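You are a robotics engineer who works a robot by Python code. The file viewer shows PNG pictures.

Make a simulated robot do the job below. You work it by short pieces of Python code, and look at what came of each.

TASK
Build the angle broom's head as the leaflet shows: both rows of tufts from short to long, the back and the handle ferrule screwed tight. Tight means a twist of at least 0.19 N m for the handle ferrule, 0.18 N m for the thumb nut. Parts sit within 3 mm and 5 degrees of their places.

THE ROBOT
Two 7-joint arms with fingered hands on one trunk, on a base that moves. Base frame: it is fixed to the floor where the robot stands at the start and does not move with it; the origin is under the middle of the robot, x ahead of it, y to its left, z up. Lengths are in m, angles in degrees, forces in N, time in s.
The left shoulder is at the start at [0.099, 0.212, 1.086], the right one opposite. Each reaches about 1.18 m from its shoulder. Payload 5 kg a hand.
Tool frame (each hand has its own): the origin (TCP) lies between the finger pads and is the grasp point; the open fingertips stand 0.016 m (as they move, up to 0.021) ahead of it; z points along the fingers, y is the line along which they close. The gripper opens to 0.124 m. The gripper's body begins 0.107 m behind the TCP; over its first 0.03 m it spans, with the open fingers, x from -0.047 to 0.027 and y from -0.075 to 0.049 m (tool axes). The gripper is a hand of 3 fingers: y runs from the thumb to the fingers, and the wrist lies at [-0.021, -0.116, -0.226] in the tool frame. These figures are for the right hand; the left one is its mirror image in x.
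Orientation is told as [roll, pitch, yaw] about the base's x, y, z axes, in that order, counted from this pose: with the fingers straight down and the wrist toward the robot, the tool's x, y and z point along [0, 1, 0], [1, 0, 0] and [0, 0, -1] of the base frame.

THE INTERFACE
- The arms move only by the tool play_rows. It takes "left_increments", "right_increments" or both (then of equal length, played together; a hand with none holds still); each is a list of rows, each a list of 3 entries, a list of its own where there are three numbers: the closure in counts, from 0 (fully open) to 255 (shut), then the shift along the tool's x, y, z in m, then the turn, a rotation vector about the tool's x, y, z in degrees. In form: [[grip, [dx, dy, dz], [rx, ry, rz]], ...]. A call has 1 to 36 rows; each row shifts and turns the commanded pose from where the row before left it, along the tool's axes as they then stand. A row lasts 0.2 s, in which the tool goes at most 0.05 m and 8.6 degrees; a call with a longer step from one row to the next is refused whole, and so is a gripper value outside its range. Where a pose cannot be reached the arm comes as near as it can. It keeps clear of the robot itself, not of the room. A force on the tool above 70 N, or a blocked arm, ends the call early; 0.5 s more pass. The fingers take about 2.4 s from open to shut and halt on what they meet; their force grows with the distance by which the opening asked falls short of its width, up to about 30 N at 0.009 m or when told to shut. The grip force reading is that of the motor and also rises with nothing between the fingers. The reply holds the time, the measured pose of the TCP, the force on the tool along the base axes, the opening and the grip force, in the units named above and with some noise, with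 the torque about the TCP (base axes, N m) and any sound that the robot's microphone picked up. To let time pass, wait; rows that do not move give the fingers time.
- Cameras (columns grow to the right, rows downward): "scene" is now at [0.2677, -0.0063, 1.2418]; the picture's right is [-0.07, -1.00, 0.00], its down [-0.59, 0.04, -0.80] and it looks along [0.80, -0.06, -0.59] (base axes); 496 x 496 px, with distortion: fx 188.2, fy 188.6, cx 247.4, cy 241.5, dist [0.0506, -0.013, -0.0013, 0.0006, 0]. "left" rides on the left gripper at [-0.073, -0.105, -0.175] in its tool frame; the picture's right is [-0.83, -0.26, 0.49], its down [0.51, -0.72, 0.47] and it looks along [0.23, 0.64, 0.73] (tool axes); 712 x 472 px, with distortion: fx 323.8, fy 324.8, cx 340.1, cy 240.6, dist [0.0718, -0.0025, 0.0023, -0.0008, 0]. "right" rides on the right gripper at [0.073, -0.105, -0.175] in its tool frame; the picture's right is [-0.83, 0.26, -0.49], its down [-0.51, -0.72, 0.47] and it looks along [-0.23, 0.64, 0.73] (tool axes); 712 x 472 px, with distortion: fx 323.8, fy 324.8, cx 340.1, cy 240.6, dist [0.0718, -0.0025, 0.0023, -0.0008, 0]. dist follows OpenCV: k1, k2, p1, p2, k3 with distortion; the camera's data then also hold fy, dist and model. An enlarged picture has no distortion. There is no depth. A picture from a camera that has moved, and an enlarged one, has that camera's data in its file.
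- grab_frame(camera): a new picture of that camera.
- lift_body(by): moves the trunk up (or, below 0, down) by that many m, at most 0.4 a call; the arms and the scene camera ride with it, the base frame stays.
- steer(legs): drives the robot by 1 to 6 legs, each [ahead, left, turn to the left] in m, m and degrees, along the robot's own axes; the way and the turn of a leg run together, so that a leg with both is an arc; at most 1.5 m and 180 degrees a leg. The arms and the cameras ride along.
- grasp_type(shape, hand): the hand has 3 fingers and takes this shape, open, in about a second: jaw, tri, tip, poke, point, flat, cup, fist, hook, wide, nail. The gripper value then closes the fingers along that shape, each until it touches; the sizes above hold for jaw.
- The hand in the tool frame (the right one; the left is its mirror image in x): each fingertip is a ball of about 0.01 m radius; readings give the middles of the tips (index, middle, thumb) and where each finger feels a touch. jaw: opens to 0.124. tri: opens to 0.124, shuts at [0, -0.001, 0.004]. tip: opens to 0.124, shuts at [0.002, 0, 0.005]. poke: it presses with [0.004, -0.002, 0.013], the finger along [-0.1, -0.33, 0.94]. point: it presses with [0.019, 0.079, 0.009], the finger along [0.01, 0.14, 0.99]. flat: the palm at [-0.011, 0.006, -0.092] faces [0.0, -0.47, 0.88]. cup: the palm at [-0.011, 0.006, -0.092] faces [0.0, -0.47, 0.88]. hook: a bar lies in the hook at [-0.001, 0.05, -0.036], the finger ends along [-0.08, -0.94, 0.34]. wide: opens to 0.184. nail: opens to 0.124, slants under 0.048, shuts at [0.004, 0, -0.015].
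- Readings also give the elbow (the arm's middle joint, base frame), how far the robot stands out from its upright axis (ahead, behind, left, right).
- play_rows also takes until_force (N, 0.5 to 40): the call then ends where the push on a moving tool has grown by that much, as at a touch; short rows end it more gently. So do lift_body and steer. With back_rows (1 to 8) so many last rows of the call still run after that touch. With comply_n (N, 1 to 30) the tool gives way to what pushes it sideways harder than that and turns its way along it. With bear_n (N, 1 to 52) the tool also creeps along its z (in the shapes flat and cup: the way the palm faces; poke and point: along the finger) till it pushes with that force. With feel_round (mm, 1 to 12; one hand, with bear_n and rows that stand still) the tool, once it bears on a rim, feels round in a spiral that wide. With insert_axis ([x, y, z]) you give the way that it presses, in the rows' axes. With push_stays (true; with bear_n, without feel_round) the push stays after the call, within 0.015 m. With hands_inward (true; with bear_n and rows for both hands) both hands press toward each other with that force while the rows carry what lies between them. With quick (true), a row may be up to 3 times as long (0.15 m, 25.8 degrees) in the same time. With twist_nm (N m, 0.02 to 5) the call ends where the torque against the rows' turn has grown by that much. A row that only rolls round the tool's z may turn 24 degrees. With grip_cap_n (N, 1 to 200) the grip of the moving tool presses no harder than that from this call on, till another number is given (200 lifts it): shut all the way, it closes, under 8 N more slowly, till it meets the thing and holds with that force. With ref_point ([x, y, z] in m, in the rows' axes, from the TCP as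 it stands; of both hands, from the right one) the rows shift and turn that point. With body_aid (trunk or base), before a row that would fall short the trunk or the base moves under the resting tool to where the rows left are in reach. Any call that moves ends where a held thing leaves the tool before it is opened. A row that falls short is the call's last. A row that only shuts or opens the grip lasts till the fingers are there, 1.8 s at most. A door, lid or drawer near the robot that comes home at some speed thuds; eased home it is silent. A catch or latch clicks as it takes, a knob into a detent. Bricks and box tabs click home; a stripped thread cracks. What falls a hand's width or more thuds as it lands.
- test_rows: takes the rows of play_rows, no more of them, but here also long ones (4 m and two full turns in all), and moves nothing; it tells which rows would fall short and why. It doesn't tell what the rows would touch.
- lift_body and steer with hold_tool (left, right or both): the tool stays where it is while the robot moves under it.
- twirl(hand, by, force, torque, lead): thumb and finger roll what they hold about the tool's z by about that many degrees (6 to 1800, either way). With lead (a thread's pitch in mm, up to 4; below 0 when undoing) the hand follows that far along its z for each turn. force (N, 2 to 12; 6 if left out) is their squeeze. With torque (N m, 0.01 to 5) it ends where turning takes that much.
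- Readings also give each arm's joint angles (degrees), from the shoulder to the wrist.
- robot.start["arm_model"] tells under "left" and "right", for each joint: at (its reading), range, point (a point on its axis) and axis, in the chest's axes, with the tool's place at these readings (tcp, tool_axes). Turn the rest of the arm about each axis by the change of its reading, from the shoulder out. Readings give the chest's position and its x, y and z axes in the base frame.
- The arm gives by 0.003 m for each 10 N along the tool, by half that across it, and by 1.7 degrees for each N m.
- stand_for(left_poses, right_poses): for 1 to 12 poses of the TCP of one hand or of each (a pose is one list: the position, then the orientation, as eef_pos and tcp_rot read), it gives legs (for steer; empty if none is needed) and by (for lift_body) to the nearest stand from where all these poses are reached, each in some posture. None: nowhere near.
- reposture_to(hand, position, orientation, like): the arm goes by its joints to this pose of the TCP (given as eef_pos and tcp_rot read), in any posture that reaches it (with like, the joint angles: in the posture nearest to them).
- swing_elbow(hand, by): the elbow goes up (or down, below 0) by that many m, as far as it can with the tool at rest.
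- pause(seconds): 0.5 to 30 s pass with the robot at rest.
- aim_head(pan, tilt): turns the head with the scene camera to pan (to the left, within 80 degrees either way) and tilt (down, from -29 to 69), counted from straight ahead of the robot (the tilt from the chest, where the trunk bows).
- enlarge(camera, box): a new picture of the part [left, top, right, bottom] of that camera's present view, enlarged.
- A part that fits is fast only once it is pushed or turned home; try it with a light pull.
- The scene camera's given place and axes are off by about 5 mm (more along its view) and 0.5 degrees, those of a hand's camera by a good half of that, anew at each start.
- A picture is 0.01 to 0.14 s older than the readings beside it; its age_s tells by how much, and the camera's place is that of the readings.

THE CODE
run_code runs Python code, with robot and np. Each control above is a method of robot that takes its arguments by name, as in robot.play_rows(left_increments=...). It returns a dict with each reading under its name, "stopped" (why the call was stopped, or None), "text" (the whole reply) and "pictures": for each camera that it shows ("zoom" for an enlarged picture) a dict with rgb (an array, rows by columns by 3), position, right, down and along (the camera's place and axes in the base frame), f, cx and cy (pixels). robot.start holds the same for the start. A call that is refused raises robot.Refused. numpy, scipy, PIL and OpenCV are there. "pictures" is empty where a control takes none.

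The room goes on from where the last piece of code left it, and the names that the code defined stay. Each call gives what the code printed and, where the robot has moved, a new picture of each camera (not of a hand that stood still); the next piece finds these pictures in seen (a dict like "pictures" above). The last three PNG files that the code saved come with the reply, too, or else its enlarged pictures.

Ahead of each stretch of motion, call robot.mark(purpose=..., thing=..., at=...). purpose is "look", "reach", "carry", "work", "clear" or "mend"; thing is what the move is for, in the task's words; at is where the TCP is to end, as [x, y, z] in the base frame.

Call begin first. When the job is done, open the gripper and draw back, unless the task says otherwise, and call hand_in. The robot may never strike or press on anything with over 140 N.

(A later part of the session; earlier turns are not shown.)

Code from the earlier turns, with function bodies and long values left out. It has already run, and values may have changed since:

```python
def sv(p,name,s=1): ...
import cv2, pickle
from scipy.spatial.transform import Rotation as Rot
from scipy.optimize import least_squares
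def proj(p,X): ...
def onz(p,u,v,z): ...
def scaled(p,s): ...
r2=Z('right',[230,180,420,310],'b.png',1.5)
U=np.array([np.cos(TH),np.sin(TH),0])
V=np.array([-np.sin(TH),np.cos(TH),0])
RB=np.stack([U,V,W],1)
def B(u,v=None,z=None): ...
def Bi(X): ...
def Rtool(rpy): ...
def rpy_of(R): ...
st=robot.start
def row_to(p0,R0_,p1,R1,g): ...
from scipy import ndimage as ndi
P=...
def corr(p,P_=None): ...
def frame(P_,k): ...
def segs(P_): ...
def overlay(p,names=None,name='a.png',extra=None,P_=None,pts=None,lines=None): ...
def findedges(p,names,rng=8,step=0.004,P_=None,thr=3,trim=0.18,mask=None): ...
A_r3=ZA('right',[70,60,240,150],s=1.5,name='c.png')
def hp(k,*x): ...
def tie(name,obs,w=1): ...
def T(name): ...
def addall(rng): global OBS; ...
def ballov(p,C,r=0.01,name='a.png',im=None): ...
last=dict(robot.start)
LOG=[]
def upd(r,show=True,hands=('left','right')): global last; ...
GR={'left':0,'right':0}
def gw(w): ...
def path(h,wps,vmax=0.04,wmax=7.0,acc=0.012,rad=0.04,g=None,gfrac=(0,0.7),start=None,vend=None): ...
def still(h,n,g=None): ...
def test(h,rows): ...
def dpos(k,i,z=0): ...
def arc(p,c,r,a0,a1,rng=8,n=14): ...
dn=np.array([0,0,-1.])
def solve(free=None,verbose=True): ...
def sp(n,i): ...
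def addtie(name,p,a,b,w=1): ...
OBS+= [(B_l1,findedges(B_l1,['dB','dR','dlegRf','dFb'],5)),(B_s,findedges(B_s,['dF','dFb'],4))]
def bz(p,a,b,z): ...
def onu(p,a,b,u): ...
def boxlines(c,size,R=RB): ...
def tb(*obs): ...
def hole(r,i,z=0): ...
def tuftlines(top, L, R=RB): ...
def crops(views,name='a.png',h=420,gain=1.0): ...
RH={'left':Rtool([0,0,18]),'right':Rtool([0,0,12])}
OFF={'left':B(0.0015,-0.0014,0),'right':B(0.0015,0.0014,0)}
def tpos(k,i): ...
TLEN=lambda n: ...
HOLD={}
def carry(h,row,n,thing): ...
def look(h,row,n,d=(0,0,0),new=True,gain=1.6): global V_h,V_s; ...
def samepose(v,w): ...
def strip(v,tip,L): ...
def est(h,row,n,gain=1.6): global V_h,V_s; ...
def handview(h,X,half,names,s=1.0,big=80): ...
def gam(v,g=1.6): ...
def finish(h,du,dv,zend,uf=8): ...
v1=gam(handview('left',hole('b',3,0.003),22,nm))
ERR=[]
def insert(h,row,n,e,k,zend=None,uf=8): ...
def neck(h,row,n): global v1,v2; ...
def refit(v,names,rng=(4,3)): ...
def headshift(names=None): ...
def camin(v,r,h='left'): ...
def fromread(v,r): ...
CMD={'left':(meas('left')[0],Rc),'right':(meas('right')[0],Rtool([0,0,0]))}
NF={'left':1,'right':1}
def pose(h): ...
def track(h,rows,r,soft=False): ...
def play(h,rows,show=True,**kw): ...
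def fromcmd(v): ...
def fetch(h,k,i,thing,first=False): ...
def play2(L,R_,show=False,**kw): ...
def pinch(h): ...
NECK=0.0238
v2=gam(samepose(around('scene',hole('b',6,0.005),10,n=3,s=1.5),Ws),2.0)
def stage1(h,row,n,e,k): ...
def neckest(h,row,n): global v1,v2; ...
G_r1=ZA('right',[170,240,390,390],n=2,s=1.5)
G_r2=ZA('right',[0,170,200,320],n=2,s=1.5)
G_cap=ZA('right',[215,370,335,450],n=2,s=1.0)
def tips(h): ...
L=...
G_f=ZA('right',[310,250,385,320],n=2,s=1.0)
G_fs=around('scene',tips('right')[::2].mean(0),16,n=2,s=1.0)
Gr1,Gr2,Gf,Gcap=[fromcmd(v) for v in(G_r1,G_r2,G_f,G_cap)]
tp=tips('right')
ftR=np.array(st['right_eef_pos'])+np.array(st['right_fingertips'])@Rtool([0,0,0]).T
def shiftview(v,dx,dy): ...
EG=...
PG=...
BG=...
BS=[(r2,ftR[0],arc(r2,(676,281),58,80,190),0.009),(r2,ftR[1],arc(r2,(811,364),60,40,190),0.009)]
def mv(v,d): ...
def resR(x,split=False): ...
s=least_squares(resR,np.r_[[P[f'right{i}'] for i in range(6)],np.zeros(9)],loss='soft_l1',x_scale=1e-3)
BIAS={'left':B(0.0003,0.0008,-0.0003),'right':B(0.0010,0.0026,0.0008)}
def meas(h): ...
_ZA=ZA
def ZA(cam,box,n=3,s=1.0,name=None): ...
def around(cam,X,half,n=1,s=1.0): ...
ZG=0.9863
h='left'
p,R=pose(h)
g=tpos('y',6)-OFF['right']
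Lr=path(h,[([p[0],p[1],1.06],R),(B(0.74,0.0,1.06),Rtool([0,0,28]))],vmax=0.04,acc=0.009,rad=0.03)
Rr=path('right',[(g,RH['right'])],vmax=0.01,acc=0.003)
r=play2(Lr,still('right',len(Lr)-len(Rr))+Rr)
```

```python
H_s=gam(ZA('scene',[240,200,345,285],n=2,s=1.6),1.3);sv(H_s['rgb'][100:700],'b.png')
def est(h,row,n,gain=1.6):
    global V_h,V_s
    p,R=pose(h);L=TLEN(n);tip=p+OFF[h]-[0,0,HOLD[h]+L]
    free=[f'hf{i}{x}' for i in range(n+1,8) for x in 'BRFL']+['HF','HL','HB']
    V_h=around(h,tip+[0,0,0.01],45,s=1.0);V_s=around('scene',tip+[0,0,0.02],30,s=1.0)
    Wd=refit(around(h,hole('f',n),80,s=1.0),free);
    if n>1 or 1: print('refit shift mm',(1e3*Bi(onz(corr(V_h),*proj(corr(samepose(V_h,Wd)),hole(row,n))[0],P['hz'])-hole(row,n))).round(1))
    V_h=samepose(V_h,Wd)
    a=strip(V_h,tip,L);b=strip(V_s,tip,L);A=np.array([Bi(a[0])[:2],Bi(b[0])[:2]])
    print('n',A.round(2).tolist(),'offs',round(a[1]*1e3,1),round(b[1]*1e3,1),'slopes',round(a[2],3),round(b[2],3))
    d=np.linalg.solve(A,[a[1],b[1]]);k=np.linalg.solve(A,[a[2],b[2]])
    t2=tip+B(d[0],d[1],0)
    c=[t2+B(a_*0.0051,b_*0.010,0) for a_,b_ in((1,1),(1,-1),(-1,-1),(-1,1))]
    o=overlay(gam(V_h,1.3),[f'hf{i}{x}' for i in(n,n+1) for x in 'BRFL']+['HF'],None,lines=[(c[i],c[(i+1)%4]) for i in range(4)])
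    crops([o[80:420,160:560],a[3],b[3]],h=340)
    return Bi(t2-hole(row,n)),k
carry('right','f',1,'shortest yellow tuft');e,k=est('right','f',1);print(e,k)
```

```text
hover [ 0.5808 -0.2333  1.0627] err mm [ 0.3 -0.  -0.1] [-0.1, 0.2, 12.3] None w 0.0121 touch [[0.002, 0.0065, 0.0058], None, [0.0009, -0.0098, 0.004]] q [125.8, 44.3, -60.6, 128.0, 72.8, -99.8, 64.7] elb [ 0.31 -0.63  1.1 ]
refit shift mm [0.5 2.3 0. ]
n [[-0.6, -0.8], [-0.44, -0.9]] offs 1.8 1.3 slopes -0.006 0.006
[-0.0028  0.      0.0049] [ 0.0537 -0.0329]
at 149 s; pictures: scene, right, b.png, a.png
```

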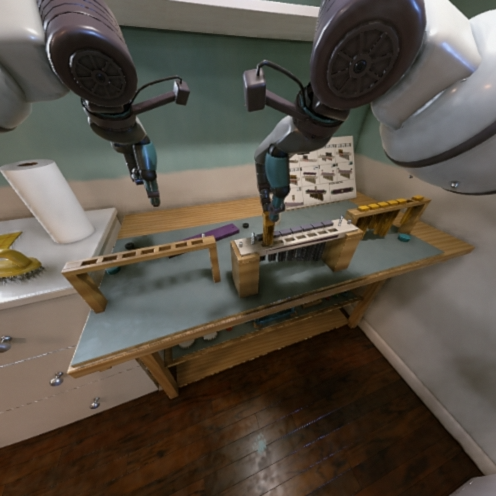

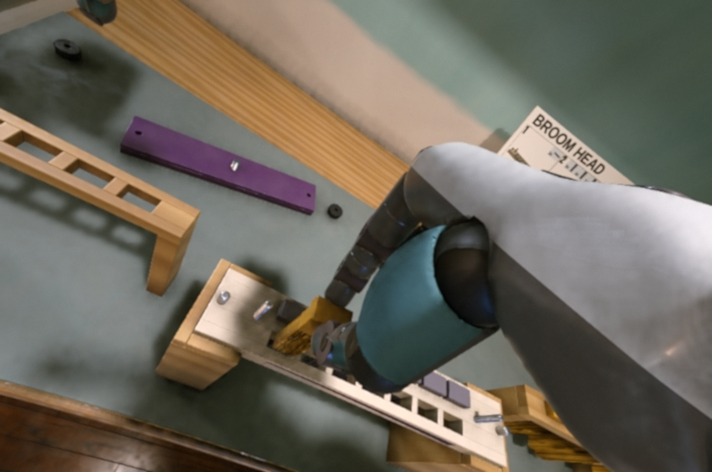

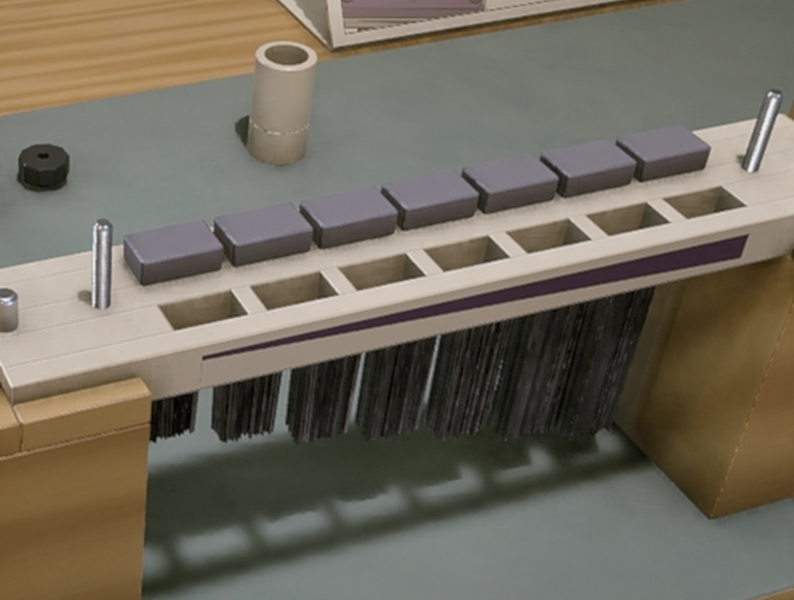

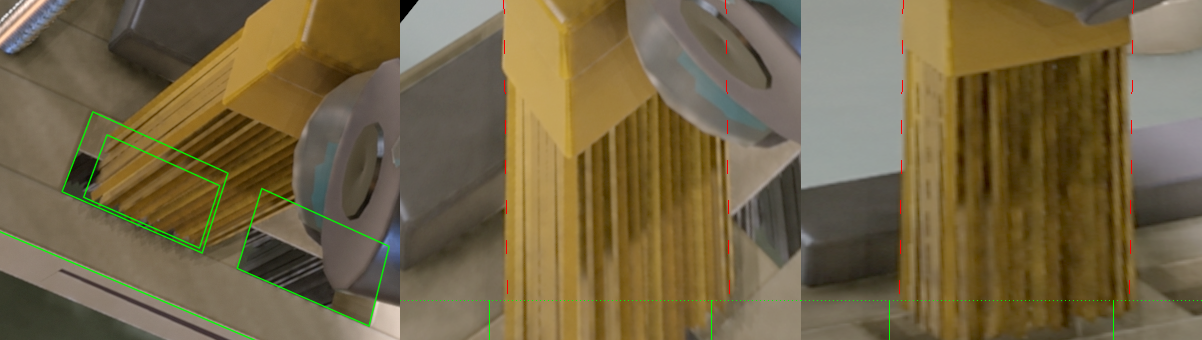

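```python
from scipy.spatial import ConvexHull
def ymask(v):
    im=ndi.gaussian_filter(v['rgb'].astype(float),(0.8,0.8,0));r,g,b=im[...,0],im[...,1],im[...,2]
    m=((r-b)/(r+8)>0.56)&(g/(r+1)>0.55)
    m=ndi.binary_fill_holes(ndi.binary_closing(m,iterations=3));m=ndi.binary_opening(m,iterations=2)
    return m
def tuftparts(top,Rm,L):
    def rect(a,b,z): return [[i*a,j*b,z] for i in(-1,1) for j in(-1,1)]
    def rr(a,b,z,c): return [[i*a,j*(b-c),z] for i in(-1,1) for j in(-1,1)]+[[i*(a-c),j*b,z] for i in(-1,1) for j in(-1,1)]
    parts=[rr(.008,.014,-.0006,.0006)+rr(.008,.014,-.0086,.0006)+rr(.0074,.0134,0,.0003),rr(.0061,.0117,-.009,.0004)+rr(.0061,.0117,-NECK,.0004),rr(.0059,.0114,-NECK,.0003)+rr(.0051,.0100,-L,.0003)]
    return [top+np.array(p)@Rm.T for p in parts]
def tuftfit(h,views,L,top0,show='a.png',hz=330):
    p,R=pose(h);ft_=np.array(last[h+'_fingertips'])
    occ=[(p+R@(ft_[2]+t*np.array([0,-0.62,-0.78])),0.0135+0.12*t) for t in np.arange(0,0.06,0.006)]
    occ+=[(p+R@(ft_[0]+t*np.array([0,0.1,-1])),0.0105) for t in np.arange(0,0.03,0.006)]
    D=[]
    for v in views:
        m=ymask(v);sdf=ndi.distance_transform_edt(~m)-ndi.distance_transform_edt(m);sdf=ndi.gaussian_filter(sdf-0.5*np.sign(sdf),1.0);D.append((corr(v),sdf))
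    def model(x): return tuftparts(top0+B(*x[:3])*1e-3,RB@Rot.from_rotvec(x[3:6]*1e-2).as_matrix(),L+x[6]*1e-3)
    def samples(x):
        parts=model(x);out=[]
        for q,sdf in D:
            H=[(proj(q,a),ConvexHull(proj(q,a))) for a in parts];S=[]
            for k,(xy,hl) in enumerate(H):
                for (i,j),eq in zip(hl.simplices,hl.equations):
                    n_=int(np.linalg.norm(parts[k][i]-parts[k][j])/0.0012)
                    for t in(np.arange(n_)+.5)/max(n_,1):
                        z=xy[i]*(1-t)+xy[j]*t;X=parts[k][i]*(1-t)+parts[k][j]*t
                        if not(8<z[0]<sdf.shape[1]-8 and 8<z[1]<sdf.shape[0]-8): continue
                        if any(kk!=k and (H[kk][1].equations@np.r_[z,1]).max()<3 for kk in range(3)): continue
                        d=X-q['position'];d/=np.linalg.norm(d)
                        if any(np.linalg.norm(np.cross(d,c-q['position']))<r_ for c,r_ in occ): continue
                        if X[2]<P['hz']+0.0005: continue
                        S.append((k,i,j,t,eq[:2]))
            out.append(S)
        return out
    x=np.zeros(7);x[6]=0.5
    for it,cut in enumerate((5,3,1.5,1.0)):
        SS=samples(x)
        def res(x,keep=None,raw=False):
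            parts=model(x);R_=[]
            for (q,sdf),S in zip(D,SS):
                X=np.array([parts[k][i]*(1-t)+parts[k][j]*t for k,i,j,t,n in S]);z=proj(q,X);sc_=((X-q['position'])@q['along'])/q['f']*1e3
                R_.append(ndi.map_coordinates(sdf,z.T[::-1],order=1,mode='nearest')*sc_)
            r=np.concatenate(R_)
            if raw: return r
            return np.r_[r[keep]/0.3,x[:2]/3*2,x[2]/1.2*2,x[3:5]/5,x[5]/2*2,(x[6]-0.5)/0.7*3]
        keep=np.abs(res(x,raw=True))<cut
        s=least_squares(res,x,args=(keep,),loss='soft_l1',diff_step=None,x_scale=0.5);x=s.x
    ims=[]
    for v,(q,sdf),S in zip(views,D,SS):
        im=gam(v,1.3)['rgb'].copy();parts=model(x);X=np.array([parts[k][i]*(1-t)+parts[k][j]*t for k,i,j,t,n in S]);z=proj(q,X)
        im[(np.abs(sdf)<0.5)]=(0,0,255)
        for a in z: cv2.circle(im,(int(a[0]*16),int(a[1]*16)),18,(255,0,0),-1,cv2.LINE_AA,4)
        im=overlay(dict(v,rgb=im),[f'hf{i}{c}' for i in range(1,8) for c in 'BRFL'],None)
        lo=np.maximum(z.min(0)-35,0).astype(int);hi=(z.max(0)+35).astype(int);ims.append(im[lo[1]:hi[1],lo[0]:hi[0]])
    crops(ims,show,h=hz)
    Rm=Rot.from_rotvec(x[3:6]*1e-2).as_matrix();top=Bi(top0)+x[:3]*1e-3;ax=Rm[:,2]
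    print('fit x',x.round(2),'kept',keep.sum(),len(keep),'rms',np.sqrt(np.mean(res(x,raw=True)[keep]**2)).round(2))
    return top,ax,x
def estY(n,neckstage=False):
    global V_h,V_s,FIT
    h='right';p,R=pose(h);L=TLEN(n);top0=p+OFF[h]-[0,0,HOLD[h]]
    free=[f'hf{i}{x}' for i in range(n+1,8) for x in 'BRFL']+['HF','HL']+(['HR'] if n>2 else [])
    mid=top0-[0,0,0.012 if neckstage else L*0.45]
    V_h=around(h,mid,40 if neckstage else 52,s=1.0);V_s=around('scene',top0-[0,0,0.012 if neckstage else L*0.5],20 if neckstage else 30+n*1.5,s=1.0 if neckstage else 1.5)
    Wd=refit(around(h,hole('f',min(n+1,7)),90,s=1.5),free)
    print('refit',Wd.get('nE'),'shift mm',(1e3*Bi(onz(corr(V_h),*proj(corr(samepose(V_h,Wd)),hole('f',n))[0],P['hz'])-hole('f',n))).round(1))
    V_h=samepose(V_h,Wd)
    Ws=refit(around('scene',hole('f',max(n,2)),41,s=2),[x for x in free if x!='HL']+(['HL'] if n<4 else []));V_s=samepose(V_s,Ws)
    top,ax,x=FIT=tuftfit(h,[V_h,V_s],L,top0)
    k=ax[:2]/ax[2];hc=Bi(hole('f',n));e=top-ax*L-hc;nk=top-ax*NECK-hc
    print('tip - hole',(e*1e3).round(1),'neck - hole',(nk*1e3).round(1),'slope',k.round(3),'yaw',round(np.degrees(x[5]*1e-2),1))
    return (nk if neckstage else e),k
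e,k=estY(1)
```

```text
refit 87 shift mm [0.7 2.2 0. ]
fit x [-1.33 -1.68 -1.03  1.2   1.5  -0.05  0.33] kept 243 251 rms 0.39
tip - hole [-2.2 -0.8  3.9] neck - hole [-1.4 -1.4 60.1] slope [ 0.015 -0.012] yaw -0.0
at 149 s; pictures: a.png
```

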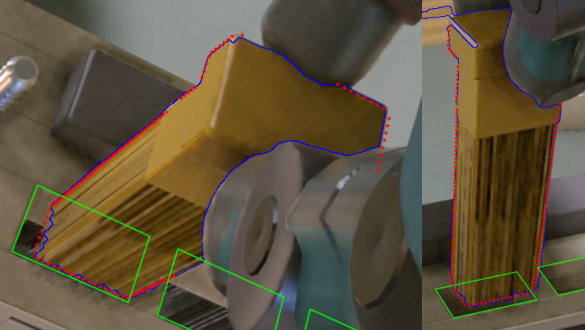

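```python
HOLD['right']-=FIT[2][2]*1e-3
ok=stage1('right','f',1,e,k);e,k=estY(1,True);print(ERR[-3:])
```

```text
insert end [ 0.5823 -0.2318  1.0065] aim [ 0.5821 -0.2319  1.0066]  F [-0.2 -0.5  0.6] w 0.0121 touch [[0.0023, 0.0072, 0.0058], None, [0.001, -0.0105, 0.0039]]
refit 69 shift mm [1.  2.1 0. ]
fit x [-0.42 -2.48 -1.86  0.55 -1.73  1.59  0.5 ] kept 47 50 rms 0.28
tip - hole [  2.8  -0.6 -54.2] neck - hole [ 1.8 -0.9  2. ] slope [-0.017 -0.006] yaw 0.9
[(143.4, 'r', (0.3, -1.5, 1.1)), (148.7, 'r', (2.0, -0.3, -0.7)), (151.8, 'r', (1.3, 1.1, -1.3))]
at 152 s; pictures: scene, right, a.png
```

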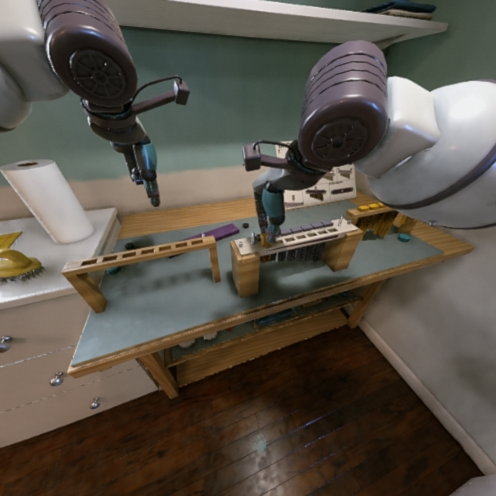

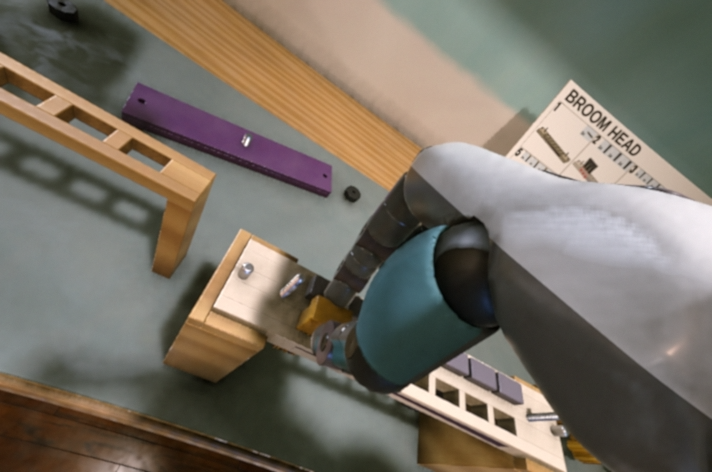

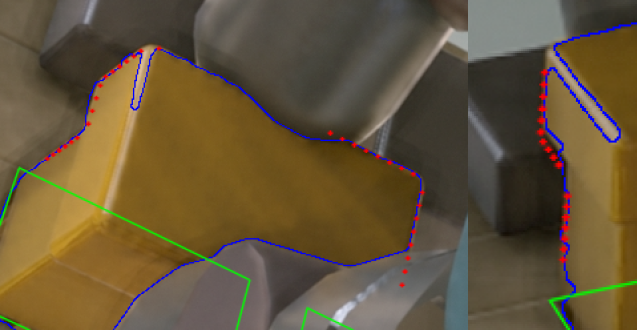

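```python
d=neckest('right','f',1)
hn=[f'hf1{x}' for x in 'BRFL']
sv(np.hstack([overlay(v2,hn,None)[:475],overlay(v1,hn,None)]),'b.png')
```

```text
fit 0.149440227851167 36
neck z 3.8 dz -1.9 neck - hole [-1.1  0.2] scores [0.34, 0.3, 0.31]
at 152 s; pictures: a.png, b.png
```

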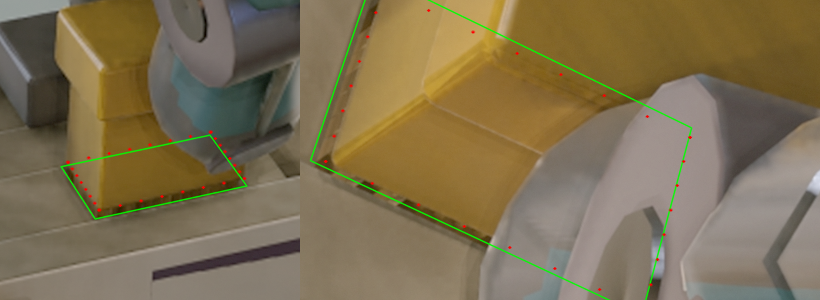

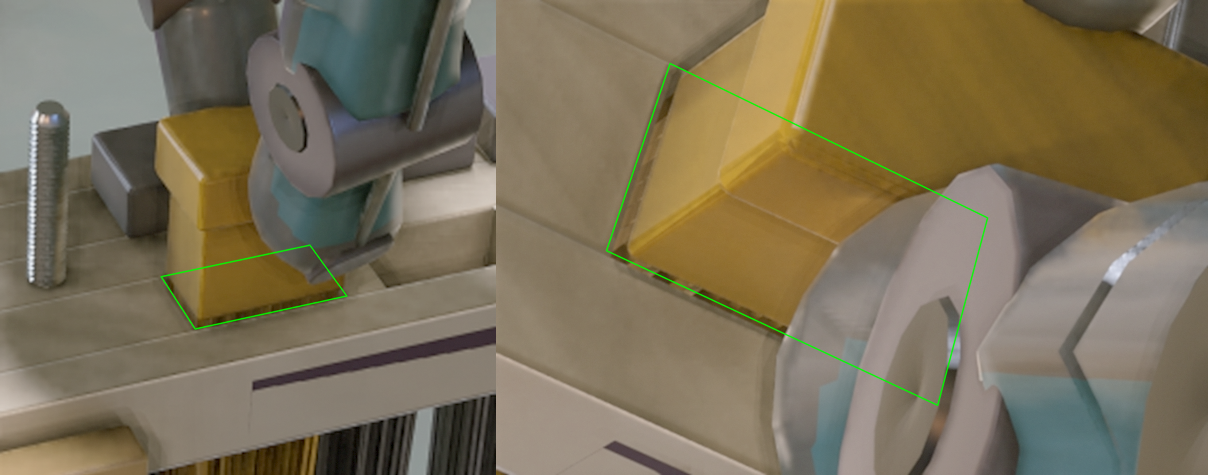

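```python
ok=finish('right',0.0005,0,0.9980,10)
if ok:
    robot.mark(purpose='clear',thing='shortest yellow tuft',at=list(pose('right')[0]+[0,0,0.05]))
    r=play('right',still('right',1,gw(0.028)))
    crops([gam(around('right',hole('f',1,0.005),40),1.3),gam(around('scene',hole('f',1,0.005),20),1.3)],h=360)
```

```text
finish [ 0.5828 -0.2318  0.998 ] None F [ 0.9 -0.2  5.2] w 0.0113 touch [[0.004, 0.0103, 0.0096], None, [0.0005, -0.01, 0.0042]]
t 155.4 stopped: None
  >> right joints allow a turn about the tool's z of: [100.0, -220.0]
  right uvz [ 0.5831 -0.2338  0.9989] rot [-0.1, -0.1, 12.3] F [-1.1 -0.2  0.1] M [ 0.034  0.012 -0.03 ] w 0.0299 gf 0.1
    tips [[0.0021, 0.0239, 0.0056], [-0.0138, -0.0048, -0.0571], [0.0003, -0.0251, 0.0042]] elb [ 0.303 -0.633  1.072] q [120.9, 45.9, -63.7, 131.2, 66.7, -96.3, 66.1] {'right_mean force': [-0.17, 0.04, 0.5], "right joints allow a turn about the tool's z of": [100.0, -220.0]}
at 155 s; pictures: scene, right, a.png
```

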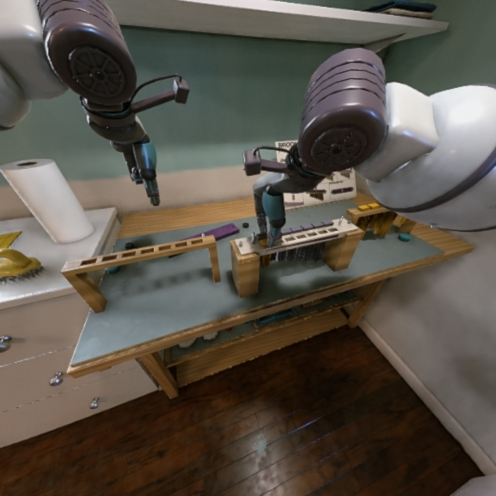

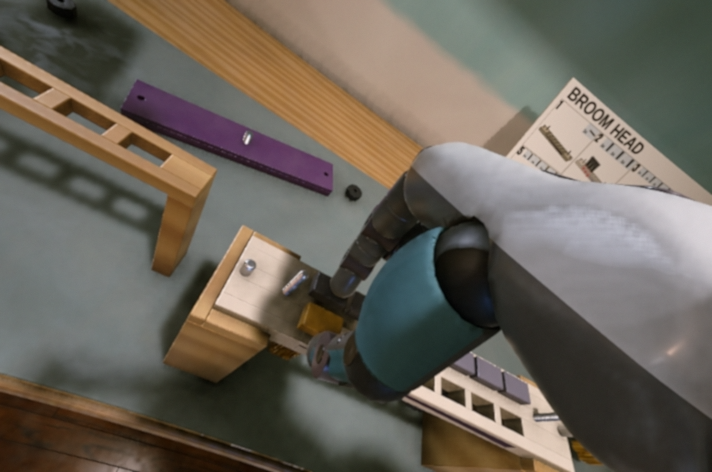

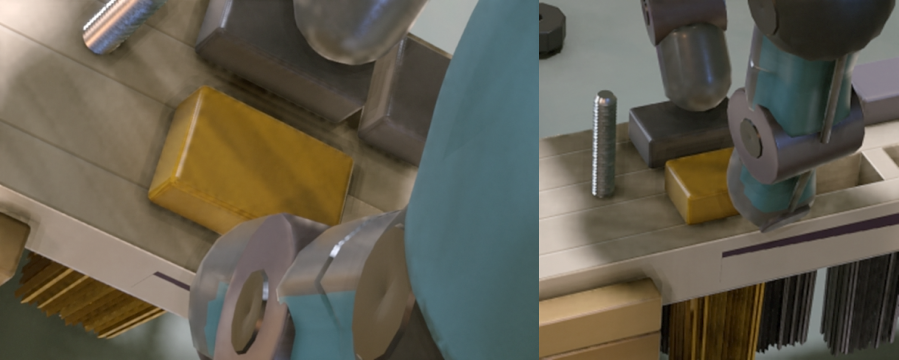

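```python
def neckY(n):
    global v1,v2
    h='right';row='f'
    v1=gam(around(h,hole(row,n,0.003),22,n=2));v2=gam(around('scene',hole(row,n,0.005),14,n=3))
    zn=pose(h)[0][2]-HOLD[h]-NECK-P['hz']-0.0015
    a,b=0.0061,0.0117;c=hole(row,n,zn);c0=hole(row,n)
    def scan(v,pts,nrm,ds,w,ch,sgn):
        q=corr(v);im=v['rgb'].astype(float);g=ndi.gaussian_filter(np.log(im[...,ch]+8),1.0);o=[]
        for d in ds:
            x0=proj(q,pts+nrm*(d-w));x1=proj(q,pts+nrm*(d+w))
            o.append(sgn*np.mean(ndi.map_coordinates(g,x0.T[::-1],order=1)-ndi.map_coordinates(g,x1.T[::-1],order=1)))
        d=ds[np.argmax(o)];r=pts.mean(0)-q['position']
        return d,(r@nrm)/r[2],max(o)
    ds=np.arange(-0.004,0.00401,0.0001);A,Bb=P['hb']/2,P['ha']/2
    hF=scan(v1,np.array([c0+B(-A,t,0) for t in np.linspace(0.003,0.0095,20)]),-U,ds,.0002,2,-1)
    hL=scan(v1,np.array([c0+B(t,Bb,0) for t in np.linspace(-0.004,0.003,20)]),V,ds,.0002,2,-1)
    sF=scan(v2,np.array([c0+B(-A,t,0) for t in np.linspace(-0.002,0.009,30)]),-U,ds*.6,.0004,2,-1)
    v1=mv(v1,U*hF[0]-V*hL[0]);v2=mv(v2,U*sF[0])
    ds=np.arange(-0.002,0.00201,0.0001)
    e1=scan(v1,np.array([c+B(-a,t,0) for t in np.linspace(0.003,0.0095,20)]),-U,ds,.0002,0,1)
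    e2=scan(v1,np.array([c+B(t,b,0) for t in np.linspace(-0.004,0.003,20)]),V,ds,.0002,0,1)
    e3=scan(v2,np.array([c+B(-a,t,0) for t in np.linspace(-0.002,0.009,30)]),-U,ds*1.6,.0004,0,1)
    dz=np.clip((e3[0]-e1[0])/(e1[1]-e3[1]),-0.002,0.002)
    d=np.array([-(e1[0]+e1[1]*dz),e2[0]+e2[1]*dz])
    cs=[c+B(d[0]+i*a,d[1]+j*b,dz) for i,j in((1,1),(1,-1),(-1,-1),(-1,1))];ims=[]
    for v in(v2,v1):
        im=overlay(v,[f'h{row}{n}{x}' for x in 'BRFL'],None)
        for i in range(4):
            for x in proj(corr(v),np.linspace(cs[i],cs[(i+1)%4],8)): cv2.circle(im,(int(x[0]*16),int(x[1]*16)),14,(255,0,0),-1,cv2.LINE_AA,4)
        ims.append(im)
    sv(np.hstack([ims[0][110:390,100:400],ims[1][90:370,60:460]]),'a.png')
    print('hole shifts',[round(x[0]*1e3,1) for x in(hF,hL,sF)],'neck z',round((zn+dz)*1e3,1),'dz',round(dz*1e3,1),'neck - hole',(d*1e3).round(1),'scores',[round(float(e[2]),2) for e in(e1,e2,e3)])
    return d
ZG=0.9870
def fetch(h,k,i,thing,opened=False):
    R=RH[h];p,R0_=pose(h);g=tpos(k,i)-OFF[h];g[2]=ZG
    if not opened:
        robot.mark(purpose='clear',thing='tuft just set',at=[p[0],p[1],1.05])
        play(h,still(h,1,gw(0.028)),show=False)
    robot.mark(purpose='reach',thing=thing,at=list(g))
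    rows=path(h,[([p[0],p[1],1.05],R0_),([g[0],g[1],1.05],R),(g,R)],vmax=0.045,acc=0.009,rad=0.022,g=gw(0.028),vend=0.002)
    t=test(h,rows); assert t.startswith('every'),t
    r=play(h,rows,show=False)
    print('at grip',Bi(meas(h)[0]),'aim',Bi(g),r['stopped'],'F',Bi(r[h+'_wrist_force']).round(1))
    assert not r['stopped'] and np.linalg.norm(r[h+'_wrist_force'])<6
    pinch(h)
fetch('right','y',3,'second yellow tuft',True);carry('right','f',2,'second yellow tuft');e,k=estY(2)
```

```text
at grip [ 0.6425 -0.6432  0.9869] aim [ 0.6432 -0.6434  0.987 ] None F [-0.5  0.6  0.1]
grip w 0.0141 F [ 1.3 -0.6  2. ] tips [[0.0021, 0.0153, 0.005], [0.0001, -0.0161, 0.0027]] touch [[0.002, 0.0106, 0.0069], None, [0.0012, -0.0087, 0.0037]]
hover [ 0.5808 -0.2639  1.0722] err mm [ 0.3  0.2 -0.1] [0.0, 0.2, 12.4] None w 0.0125 touch [[0.0023, 0.0088, 0.0047], None, [0.001, -0.0083, 0.0044]] q [126.6, 47.7, -59.9, 127.0, 74.8, -98.5, 61.2] elb [ 0.29 -0.64  1.11]
refit 89 shift mm [1.6 1.9 0. ]
fit x [-0.82 -1.45  0.26  0.31  3.56  2.62  0.43] kept 279 282 rms 0.33
tip - hole [-3.7 -1.   5.2] neck - hole [-1.4 -1.2 70.4] slope [ 0.036 -0.003] yaw 1.5
at 165 s; pictures: scene, right, a.png
```

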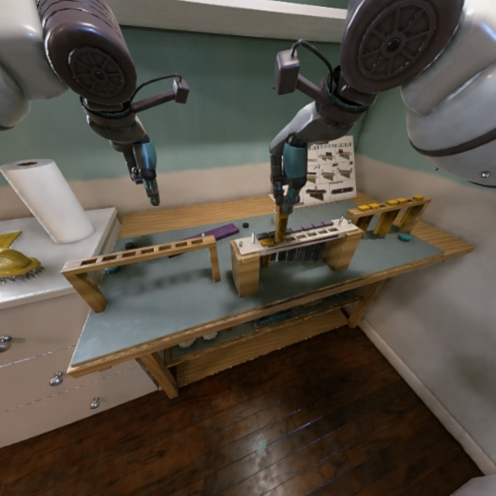

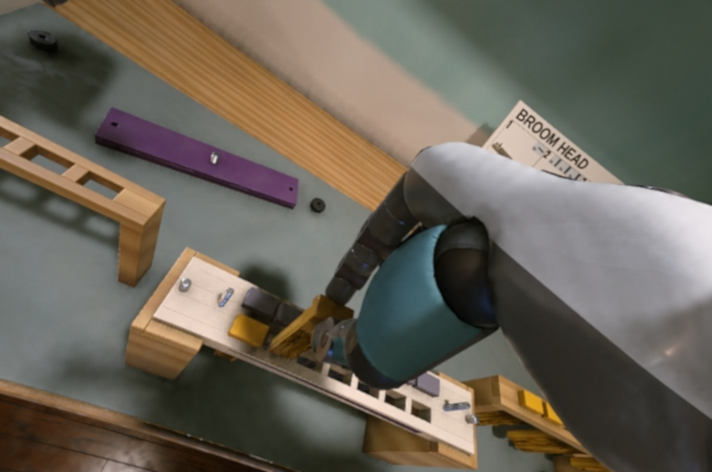

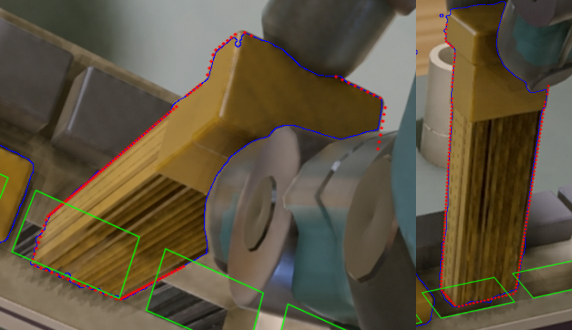

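```python
HOLD['right']-=FIT[2][2]*1e-3
ok=stage1('right','f',2,e,k);d=neckY(2)
```

```text
insert end [ 0.5822 -0.2627  1.0059] aim [ 0.5821 -0.2628  1.0059]  F [ 0.5  0.5 -0.2] w 0.0125 touch [[0.0027, 0.0086, 0.0048], None, [0.0028, -0.0077, 0.0041]]
hole shifts [np.float64(-1.7), np.float64(1.6), np.float64(-0.2)] neck z 0.7 dz -1.8 neck - hole [-0.2  0.3] scores [0.23, 0.58, 0.23]
at 169 s; pictures: scene, right, a.png
```

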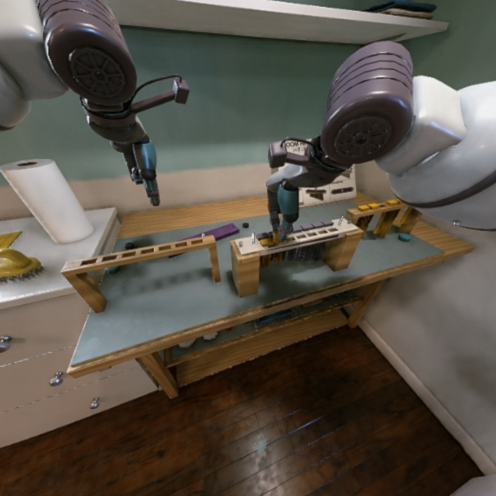

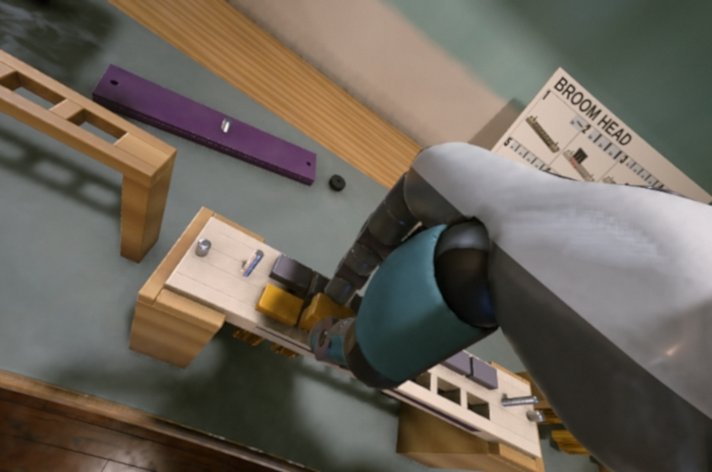

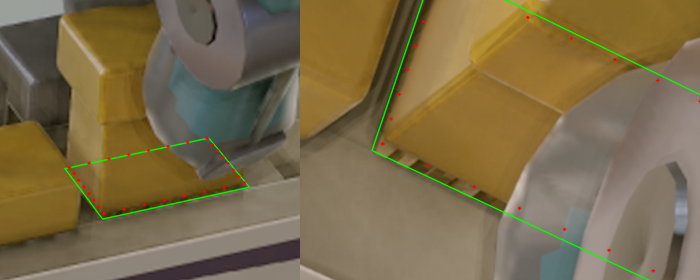

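```python
OFF['right']=B(-0.0002,-0.0002,0)
def nextY(n,slot,name,du,dv):
    global e,k
    ok=finish('right',du,dv,0.9992,10)
    if ok and slot:
        fetch('right','y',slot,name);carry('right','f',n,name);e,k=estY(n);HOLD['right']-=FIT[2][2]*1e-3
    return ok
def fetch(h,k,i,thing,opened=False):
    R=RH[h];p,R0_=pose(h);g=tpos(k,i)-B(0.0010,0.0008,0);g[2]=ZG
    if not opened:
        robot.mark(purpose='clear',thing='tuft just set',at=[p[0],p[1],1.05])
        play(h,still(h,1,gw(0.028)),show=False)
    robot.mark(purpose='reach',thing=thing,at=list(g))
    rows=path(h,[([p[0],p[1],1.05],R0_),([g[0],g[1],1.05],R),(g,R)],vmax=0.045,acc=0.009,rad=0.022,g=gw(0.028),vend=0.002)
    t=test(h,rows); assert t.startswith('every'),t
    r=play(h,rows,show=False)
    print('at grip',Bi(meas(h)[0]),'aim',Bi(g),r['stopped'],'F',Bi(r[h+'_wrist_force']).round(1))
    assert not r['stopped'] and np.linalg.norm(r[h+'_wrist_force'])<6
    pinch(h)
nextY(3,7,'third yellow tuft',0,-0.0002)
```

```text
finish [ 0.5822 -0.2629  0.9992] None F [ 1.2 -0.5  1.8] w 0.0124 touch [[0.0037, 0.0109, 0.0081], None, [0.0013, -0.008, 0.0045]]
at grip [ 0.6417 -0.7866  0.9874] aim [ 0.643  -0.7874  0.987 ] None F [ 0.4 -0.3  0.1]
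grip w 0.01 F [ 2.4 -1.3  1.3] tips [[0.0031, 0.016, 0.006], [-0.0002, -0.0175, 0.003]] touch [[0.0013, 0.0111, 0.0093], None, [0.0012, -0.0087, 0.0045]]
hover [ 0.5815 -0.2939  1.0813] err mm [ 0.1  0.1 -0.1] [-0.2, 0.3, 12.2] None w 0.0087 touch [[0.0023, 0.0079, 0.0057], None, [0.0014, -0.0091, 0.0066]] q [126.6, 50.9, -59.1, 125.9, 76.2, -97.3, 57.5] elb [ 0.26 -0.65  1.11]
refit 95 shift mm [3.  2.1 0. ]
fit x [-1.86 -1.1  -1.43  0.87 -5.01  3.59  0.52] kept 300 308 rms 0.3
tip - hole [ 3.1 -0.1  3.6] neck - hole [-0.6 -0.8 77.7] slope [-0.05 -0.01] yaw 2.1
at 183 s; pictures: scene, right, a.png
```

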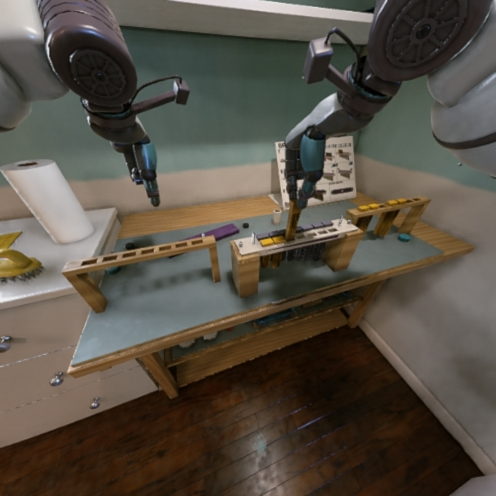

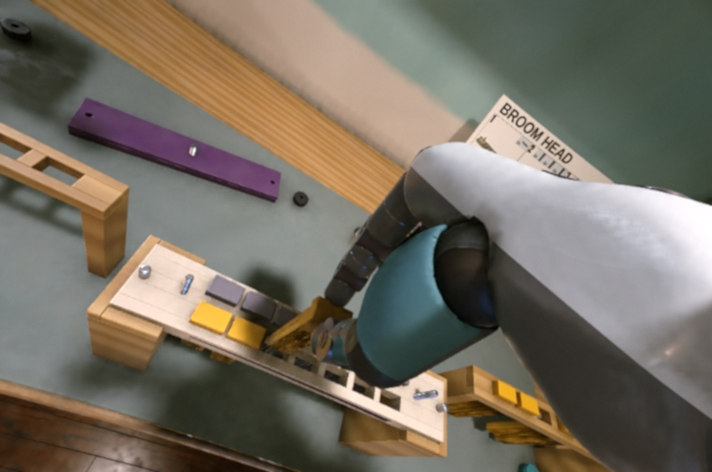

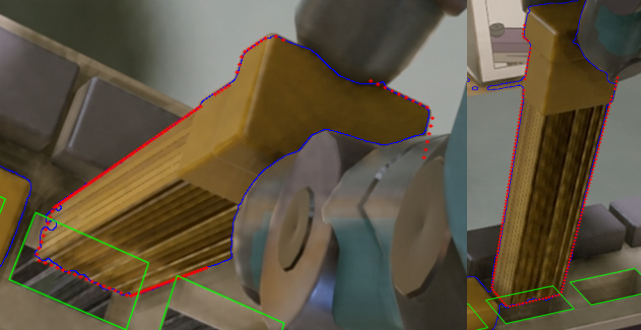

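```python
def insert(h,row,n,e,k,zend=None,uf=8,yaw=0):
    p,R=pose(h);s=e[:2]-k*e[2];c=p-B(s[0],s[1],0)*0.95;R2=Rot.from_rotvec([0,0,-yaw]).as_matrix()@R
    D=p[2]-zend;ax=B(-k[0],-k[1],-1);c1=c+ax*0.0005
    rows=[row_to(p,R,c1,R2,GR[h])]+path(h,[(c+ax*D,R2)],vmax=0.005,acc=0.003,start=(c1,R2))
    r=play(h,rows+still(h,1),show=False,until_force=uf)
    print('insert end',Bi(pose(h)[0]),(r['stopped'] or '')[:20],'F',Bi(r[h+'_wrist_force']).round(1),'touch',r.get(h+'_touch'))
    return r['stopped'] is None
def downY(n):
    global d
    ok=insert('right','f',n,e,k,zend=P['hz']+NECK+HOLD['right']+0.0045,uf=5,yaw=0.7*FIT[2][5]*1e-2)
    d=neckY(n);return ok
downY(3)
```

```text
insert end [ 0.5819 -0.293   1.0079]  F [ 0.7  0.5 -0.8] touch [[0.0016, 0.0071, 0.0054], None, [0.0011, -0.0093, 0.0055]]
hole shifts [np.float64(-2.6), np.float64(1.4), np.float64(-0.2)] neck z 1.4 dz -1.3 neck - hole [-0.7  0.7] scores [0.32, 0.26, 0.24]
at 187 s; pictures: scene, right, a.png
```

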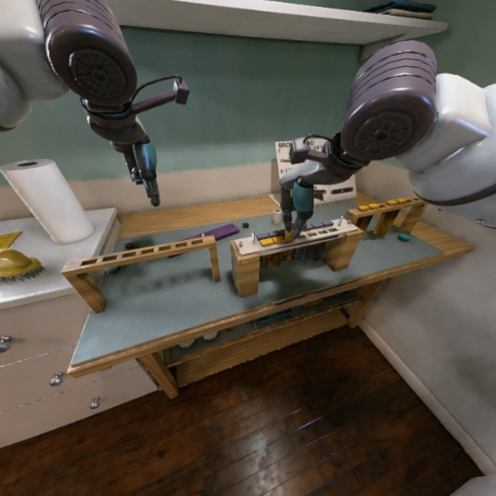

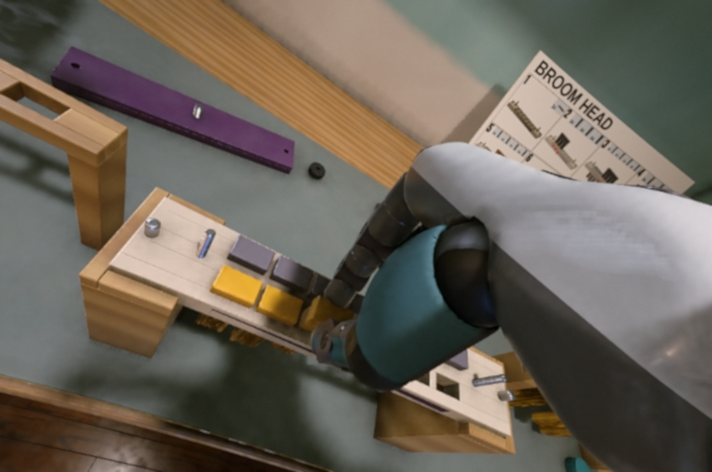

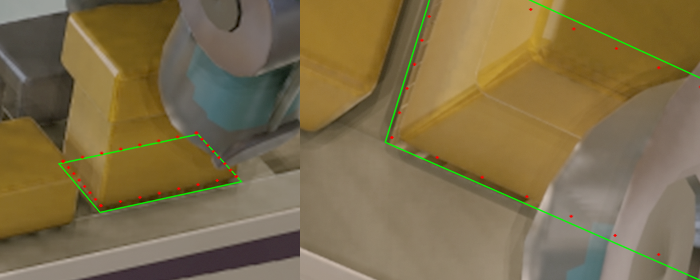

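```python
OFF['right']=B(-0.0008,-0.0006,0)
nextY(4,1,'fourth yellow tuft',0.0005,-0.0005)
```

```text
finish [ 0.5824 -0.2935  1.0045] stopped in row 6 (right hand): the force on the tool changed by as much as was asked; the commanded pose now lies on the row's line, as far along as the tool got F [ 0.  -0.6  2.2] w 0.0126 touch [[0.0015, 0.0074, 0.0043], None, [0.0008, -0.0084, 0.0039]]
at 189 s; pictures: scene
```

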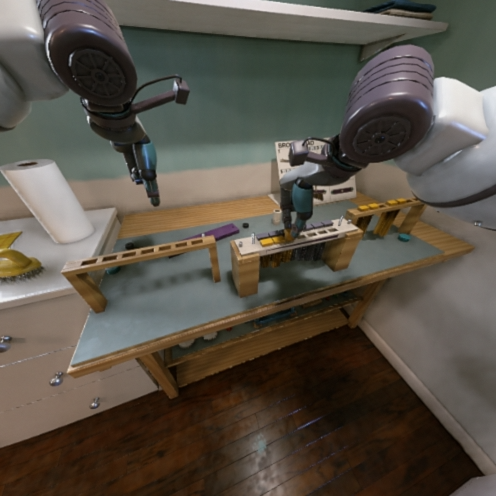

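```python
HOLD['right']-=0.0035
d=neckY(3);hn=[f'hf3{x}' for x in 'BRFL']
sv(np.hstack([v2['rgb'][:475],v1['rgb']]),'b.png');print(ERR[-2:])
```

```text
hole shifts [np.float64(-0.4), np.float64(1.9), np.float64(-0.1)] neck z 0.8 dz -2.0 neck - hole [0.1 0.5] scores [0.26, 0.71, 0.13]
[(186.8, 'r', (-1.8, 1.3, -2.2)), (188.6, 'r', (-0.2, 0.9, 0.0))]
at 189 s; pictures: a.png, b.png
```

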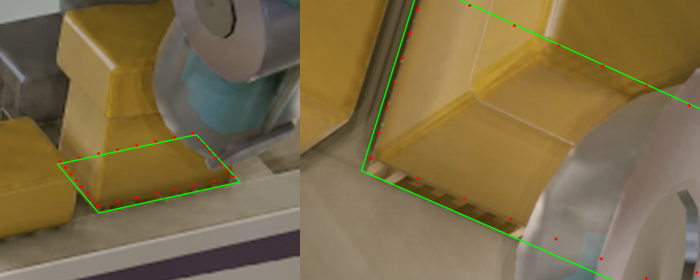

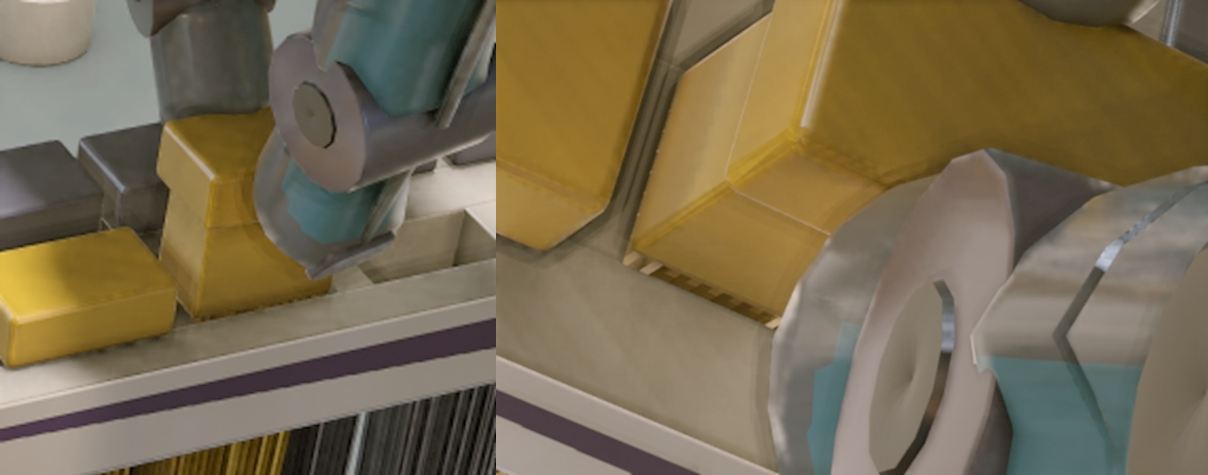

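```python
def finish(h,du,dv,zend,uf=8,up=-0.0003):
    p,R=pose(h);c=p+B(du,dv,up)
    rows=[row_to(p,R,c,R,GR[h])]+still(h,1)+path(h,[([c[0],c[1],zend],R)],vmax=0.004,acc=0.0015,start=(c,R))
    r=play(h,rows+still(h,1),show=False,until_force=uf)
    print('finish',Bi(pose(h)[0]),(r['stopped'] or '')[:20],'F',Bi(r[h+'_wrist_force']).round(1),'touch',r.get(h+'_touch'))
    return r['stopped'] is None
def nextY(n,slot,name,du,dv,up=-0.0003,zend=0.9992):
    global e,k
    ok=finish('right',du,dv,zend,10,up)
    if ok and slot:
        fetch('right','y',slot,name);carry('right','f',n,name);e,k=estY(n);HOLD['right']-=FIT[2][2]*1e-3
    return ok
nextY(4,1,'fourth yellow tuft',-0.0005,-0.0004,up=0.0007)
```

```text
finish [ 0.5819 -0.2939  0.9992]  F [0.  0.1 3.2] touch [[0.0034, 0.0102, 0.0095], None, [0.0007, -0.0085, 0.0047]]
at grip [ 0.6435 -0.5701  0.9853] aim [ 0.643  -0.5714  0.987 ] None F [-0.2  0.1  0.1]
grip w 0.0145 F [ 2.1 -1.5  2.4] tips [[0.0037, 0.0165, 0.0046], [-0.0003, -0.017, 0.0034]] touch [[0.0019, 0.0111, 0.0074], None, [0.0009, -0.0076, 0.0029]]
hover [ 0.582  -0.3245  1.0896] err mm [-0.1 -0.  -0.1] [0.0, 0.1, 12.2] None w 0.0131 touch [[0.0021, 0.008, 0.0047], None, [0.001, -0.009, 0.0037]] q [126.3, 53.9, -58.1, 124.5, 77.1, -96.0, 53.7] elb [ 0.24 -0.67  1.11]
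refit 80 shift mm [1.6 1.8 0. ]
fit x [ 0.41 -0.81  0.02  1.24  0.49  0.97  0.45] kept 311 331 rms 0.3
tip - hole [-0.2  0.5  4.9] neck - hole [ 0.2 -0.6 88.1] slope [ 0.005 -0.012] yaw 0.6
at 201 s; pictures: scene, right, a.png
```

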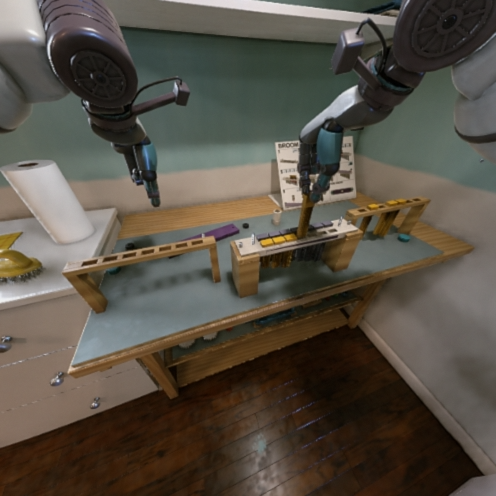

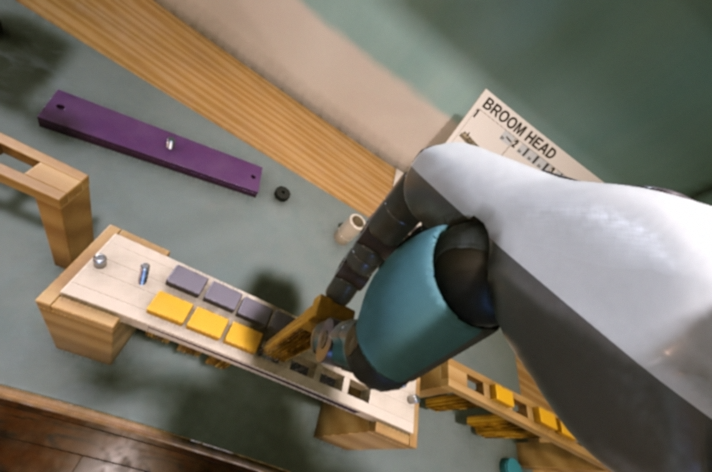

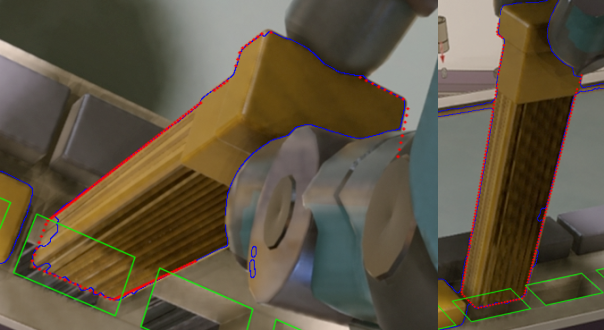

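```python
downY(4)
```

```text
insert end [ 0.5818 -0.3237  1.006 ]  F [ 0.2 -1.2  0.1] touch [[0.0022, 0.0076, 0.0055], None, [0.001, -0.0088, 0.0031]]
hole shifts [np.float64(-0.0), np.float64(1.1), np.float64(-0.2)] neck z 3.5 dz 0.5 neck - hole [-0.9  1.2] scores [0.21, 0.98, 0.37]
at 206 s; pictures: scene, right, a.png
```

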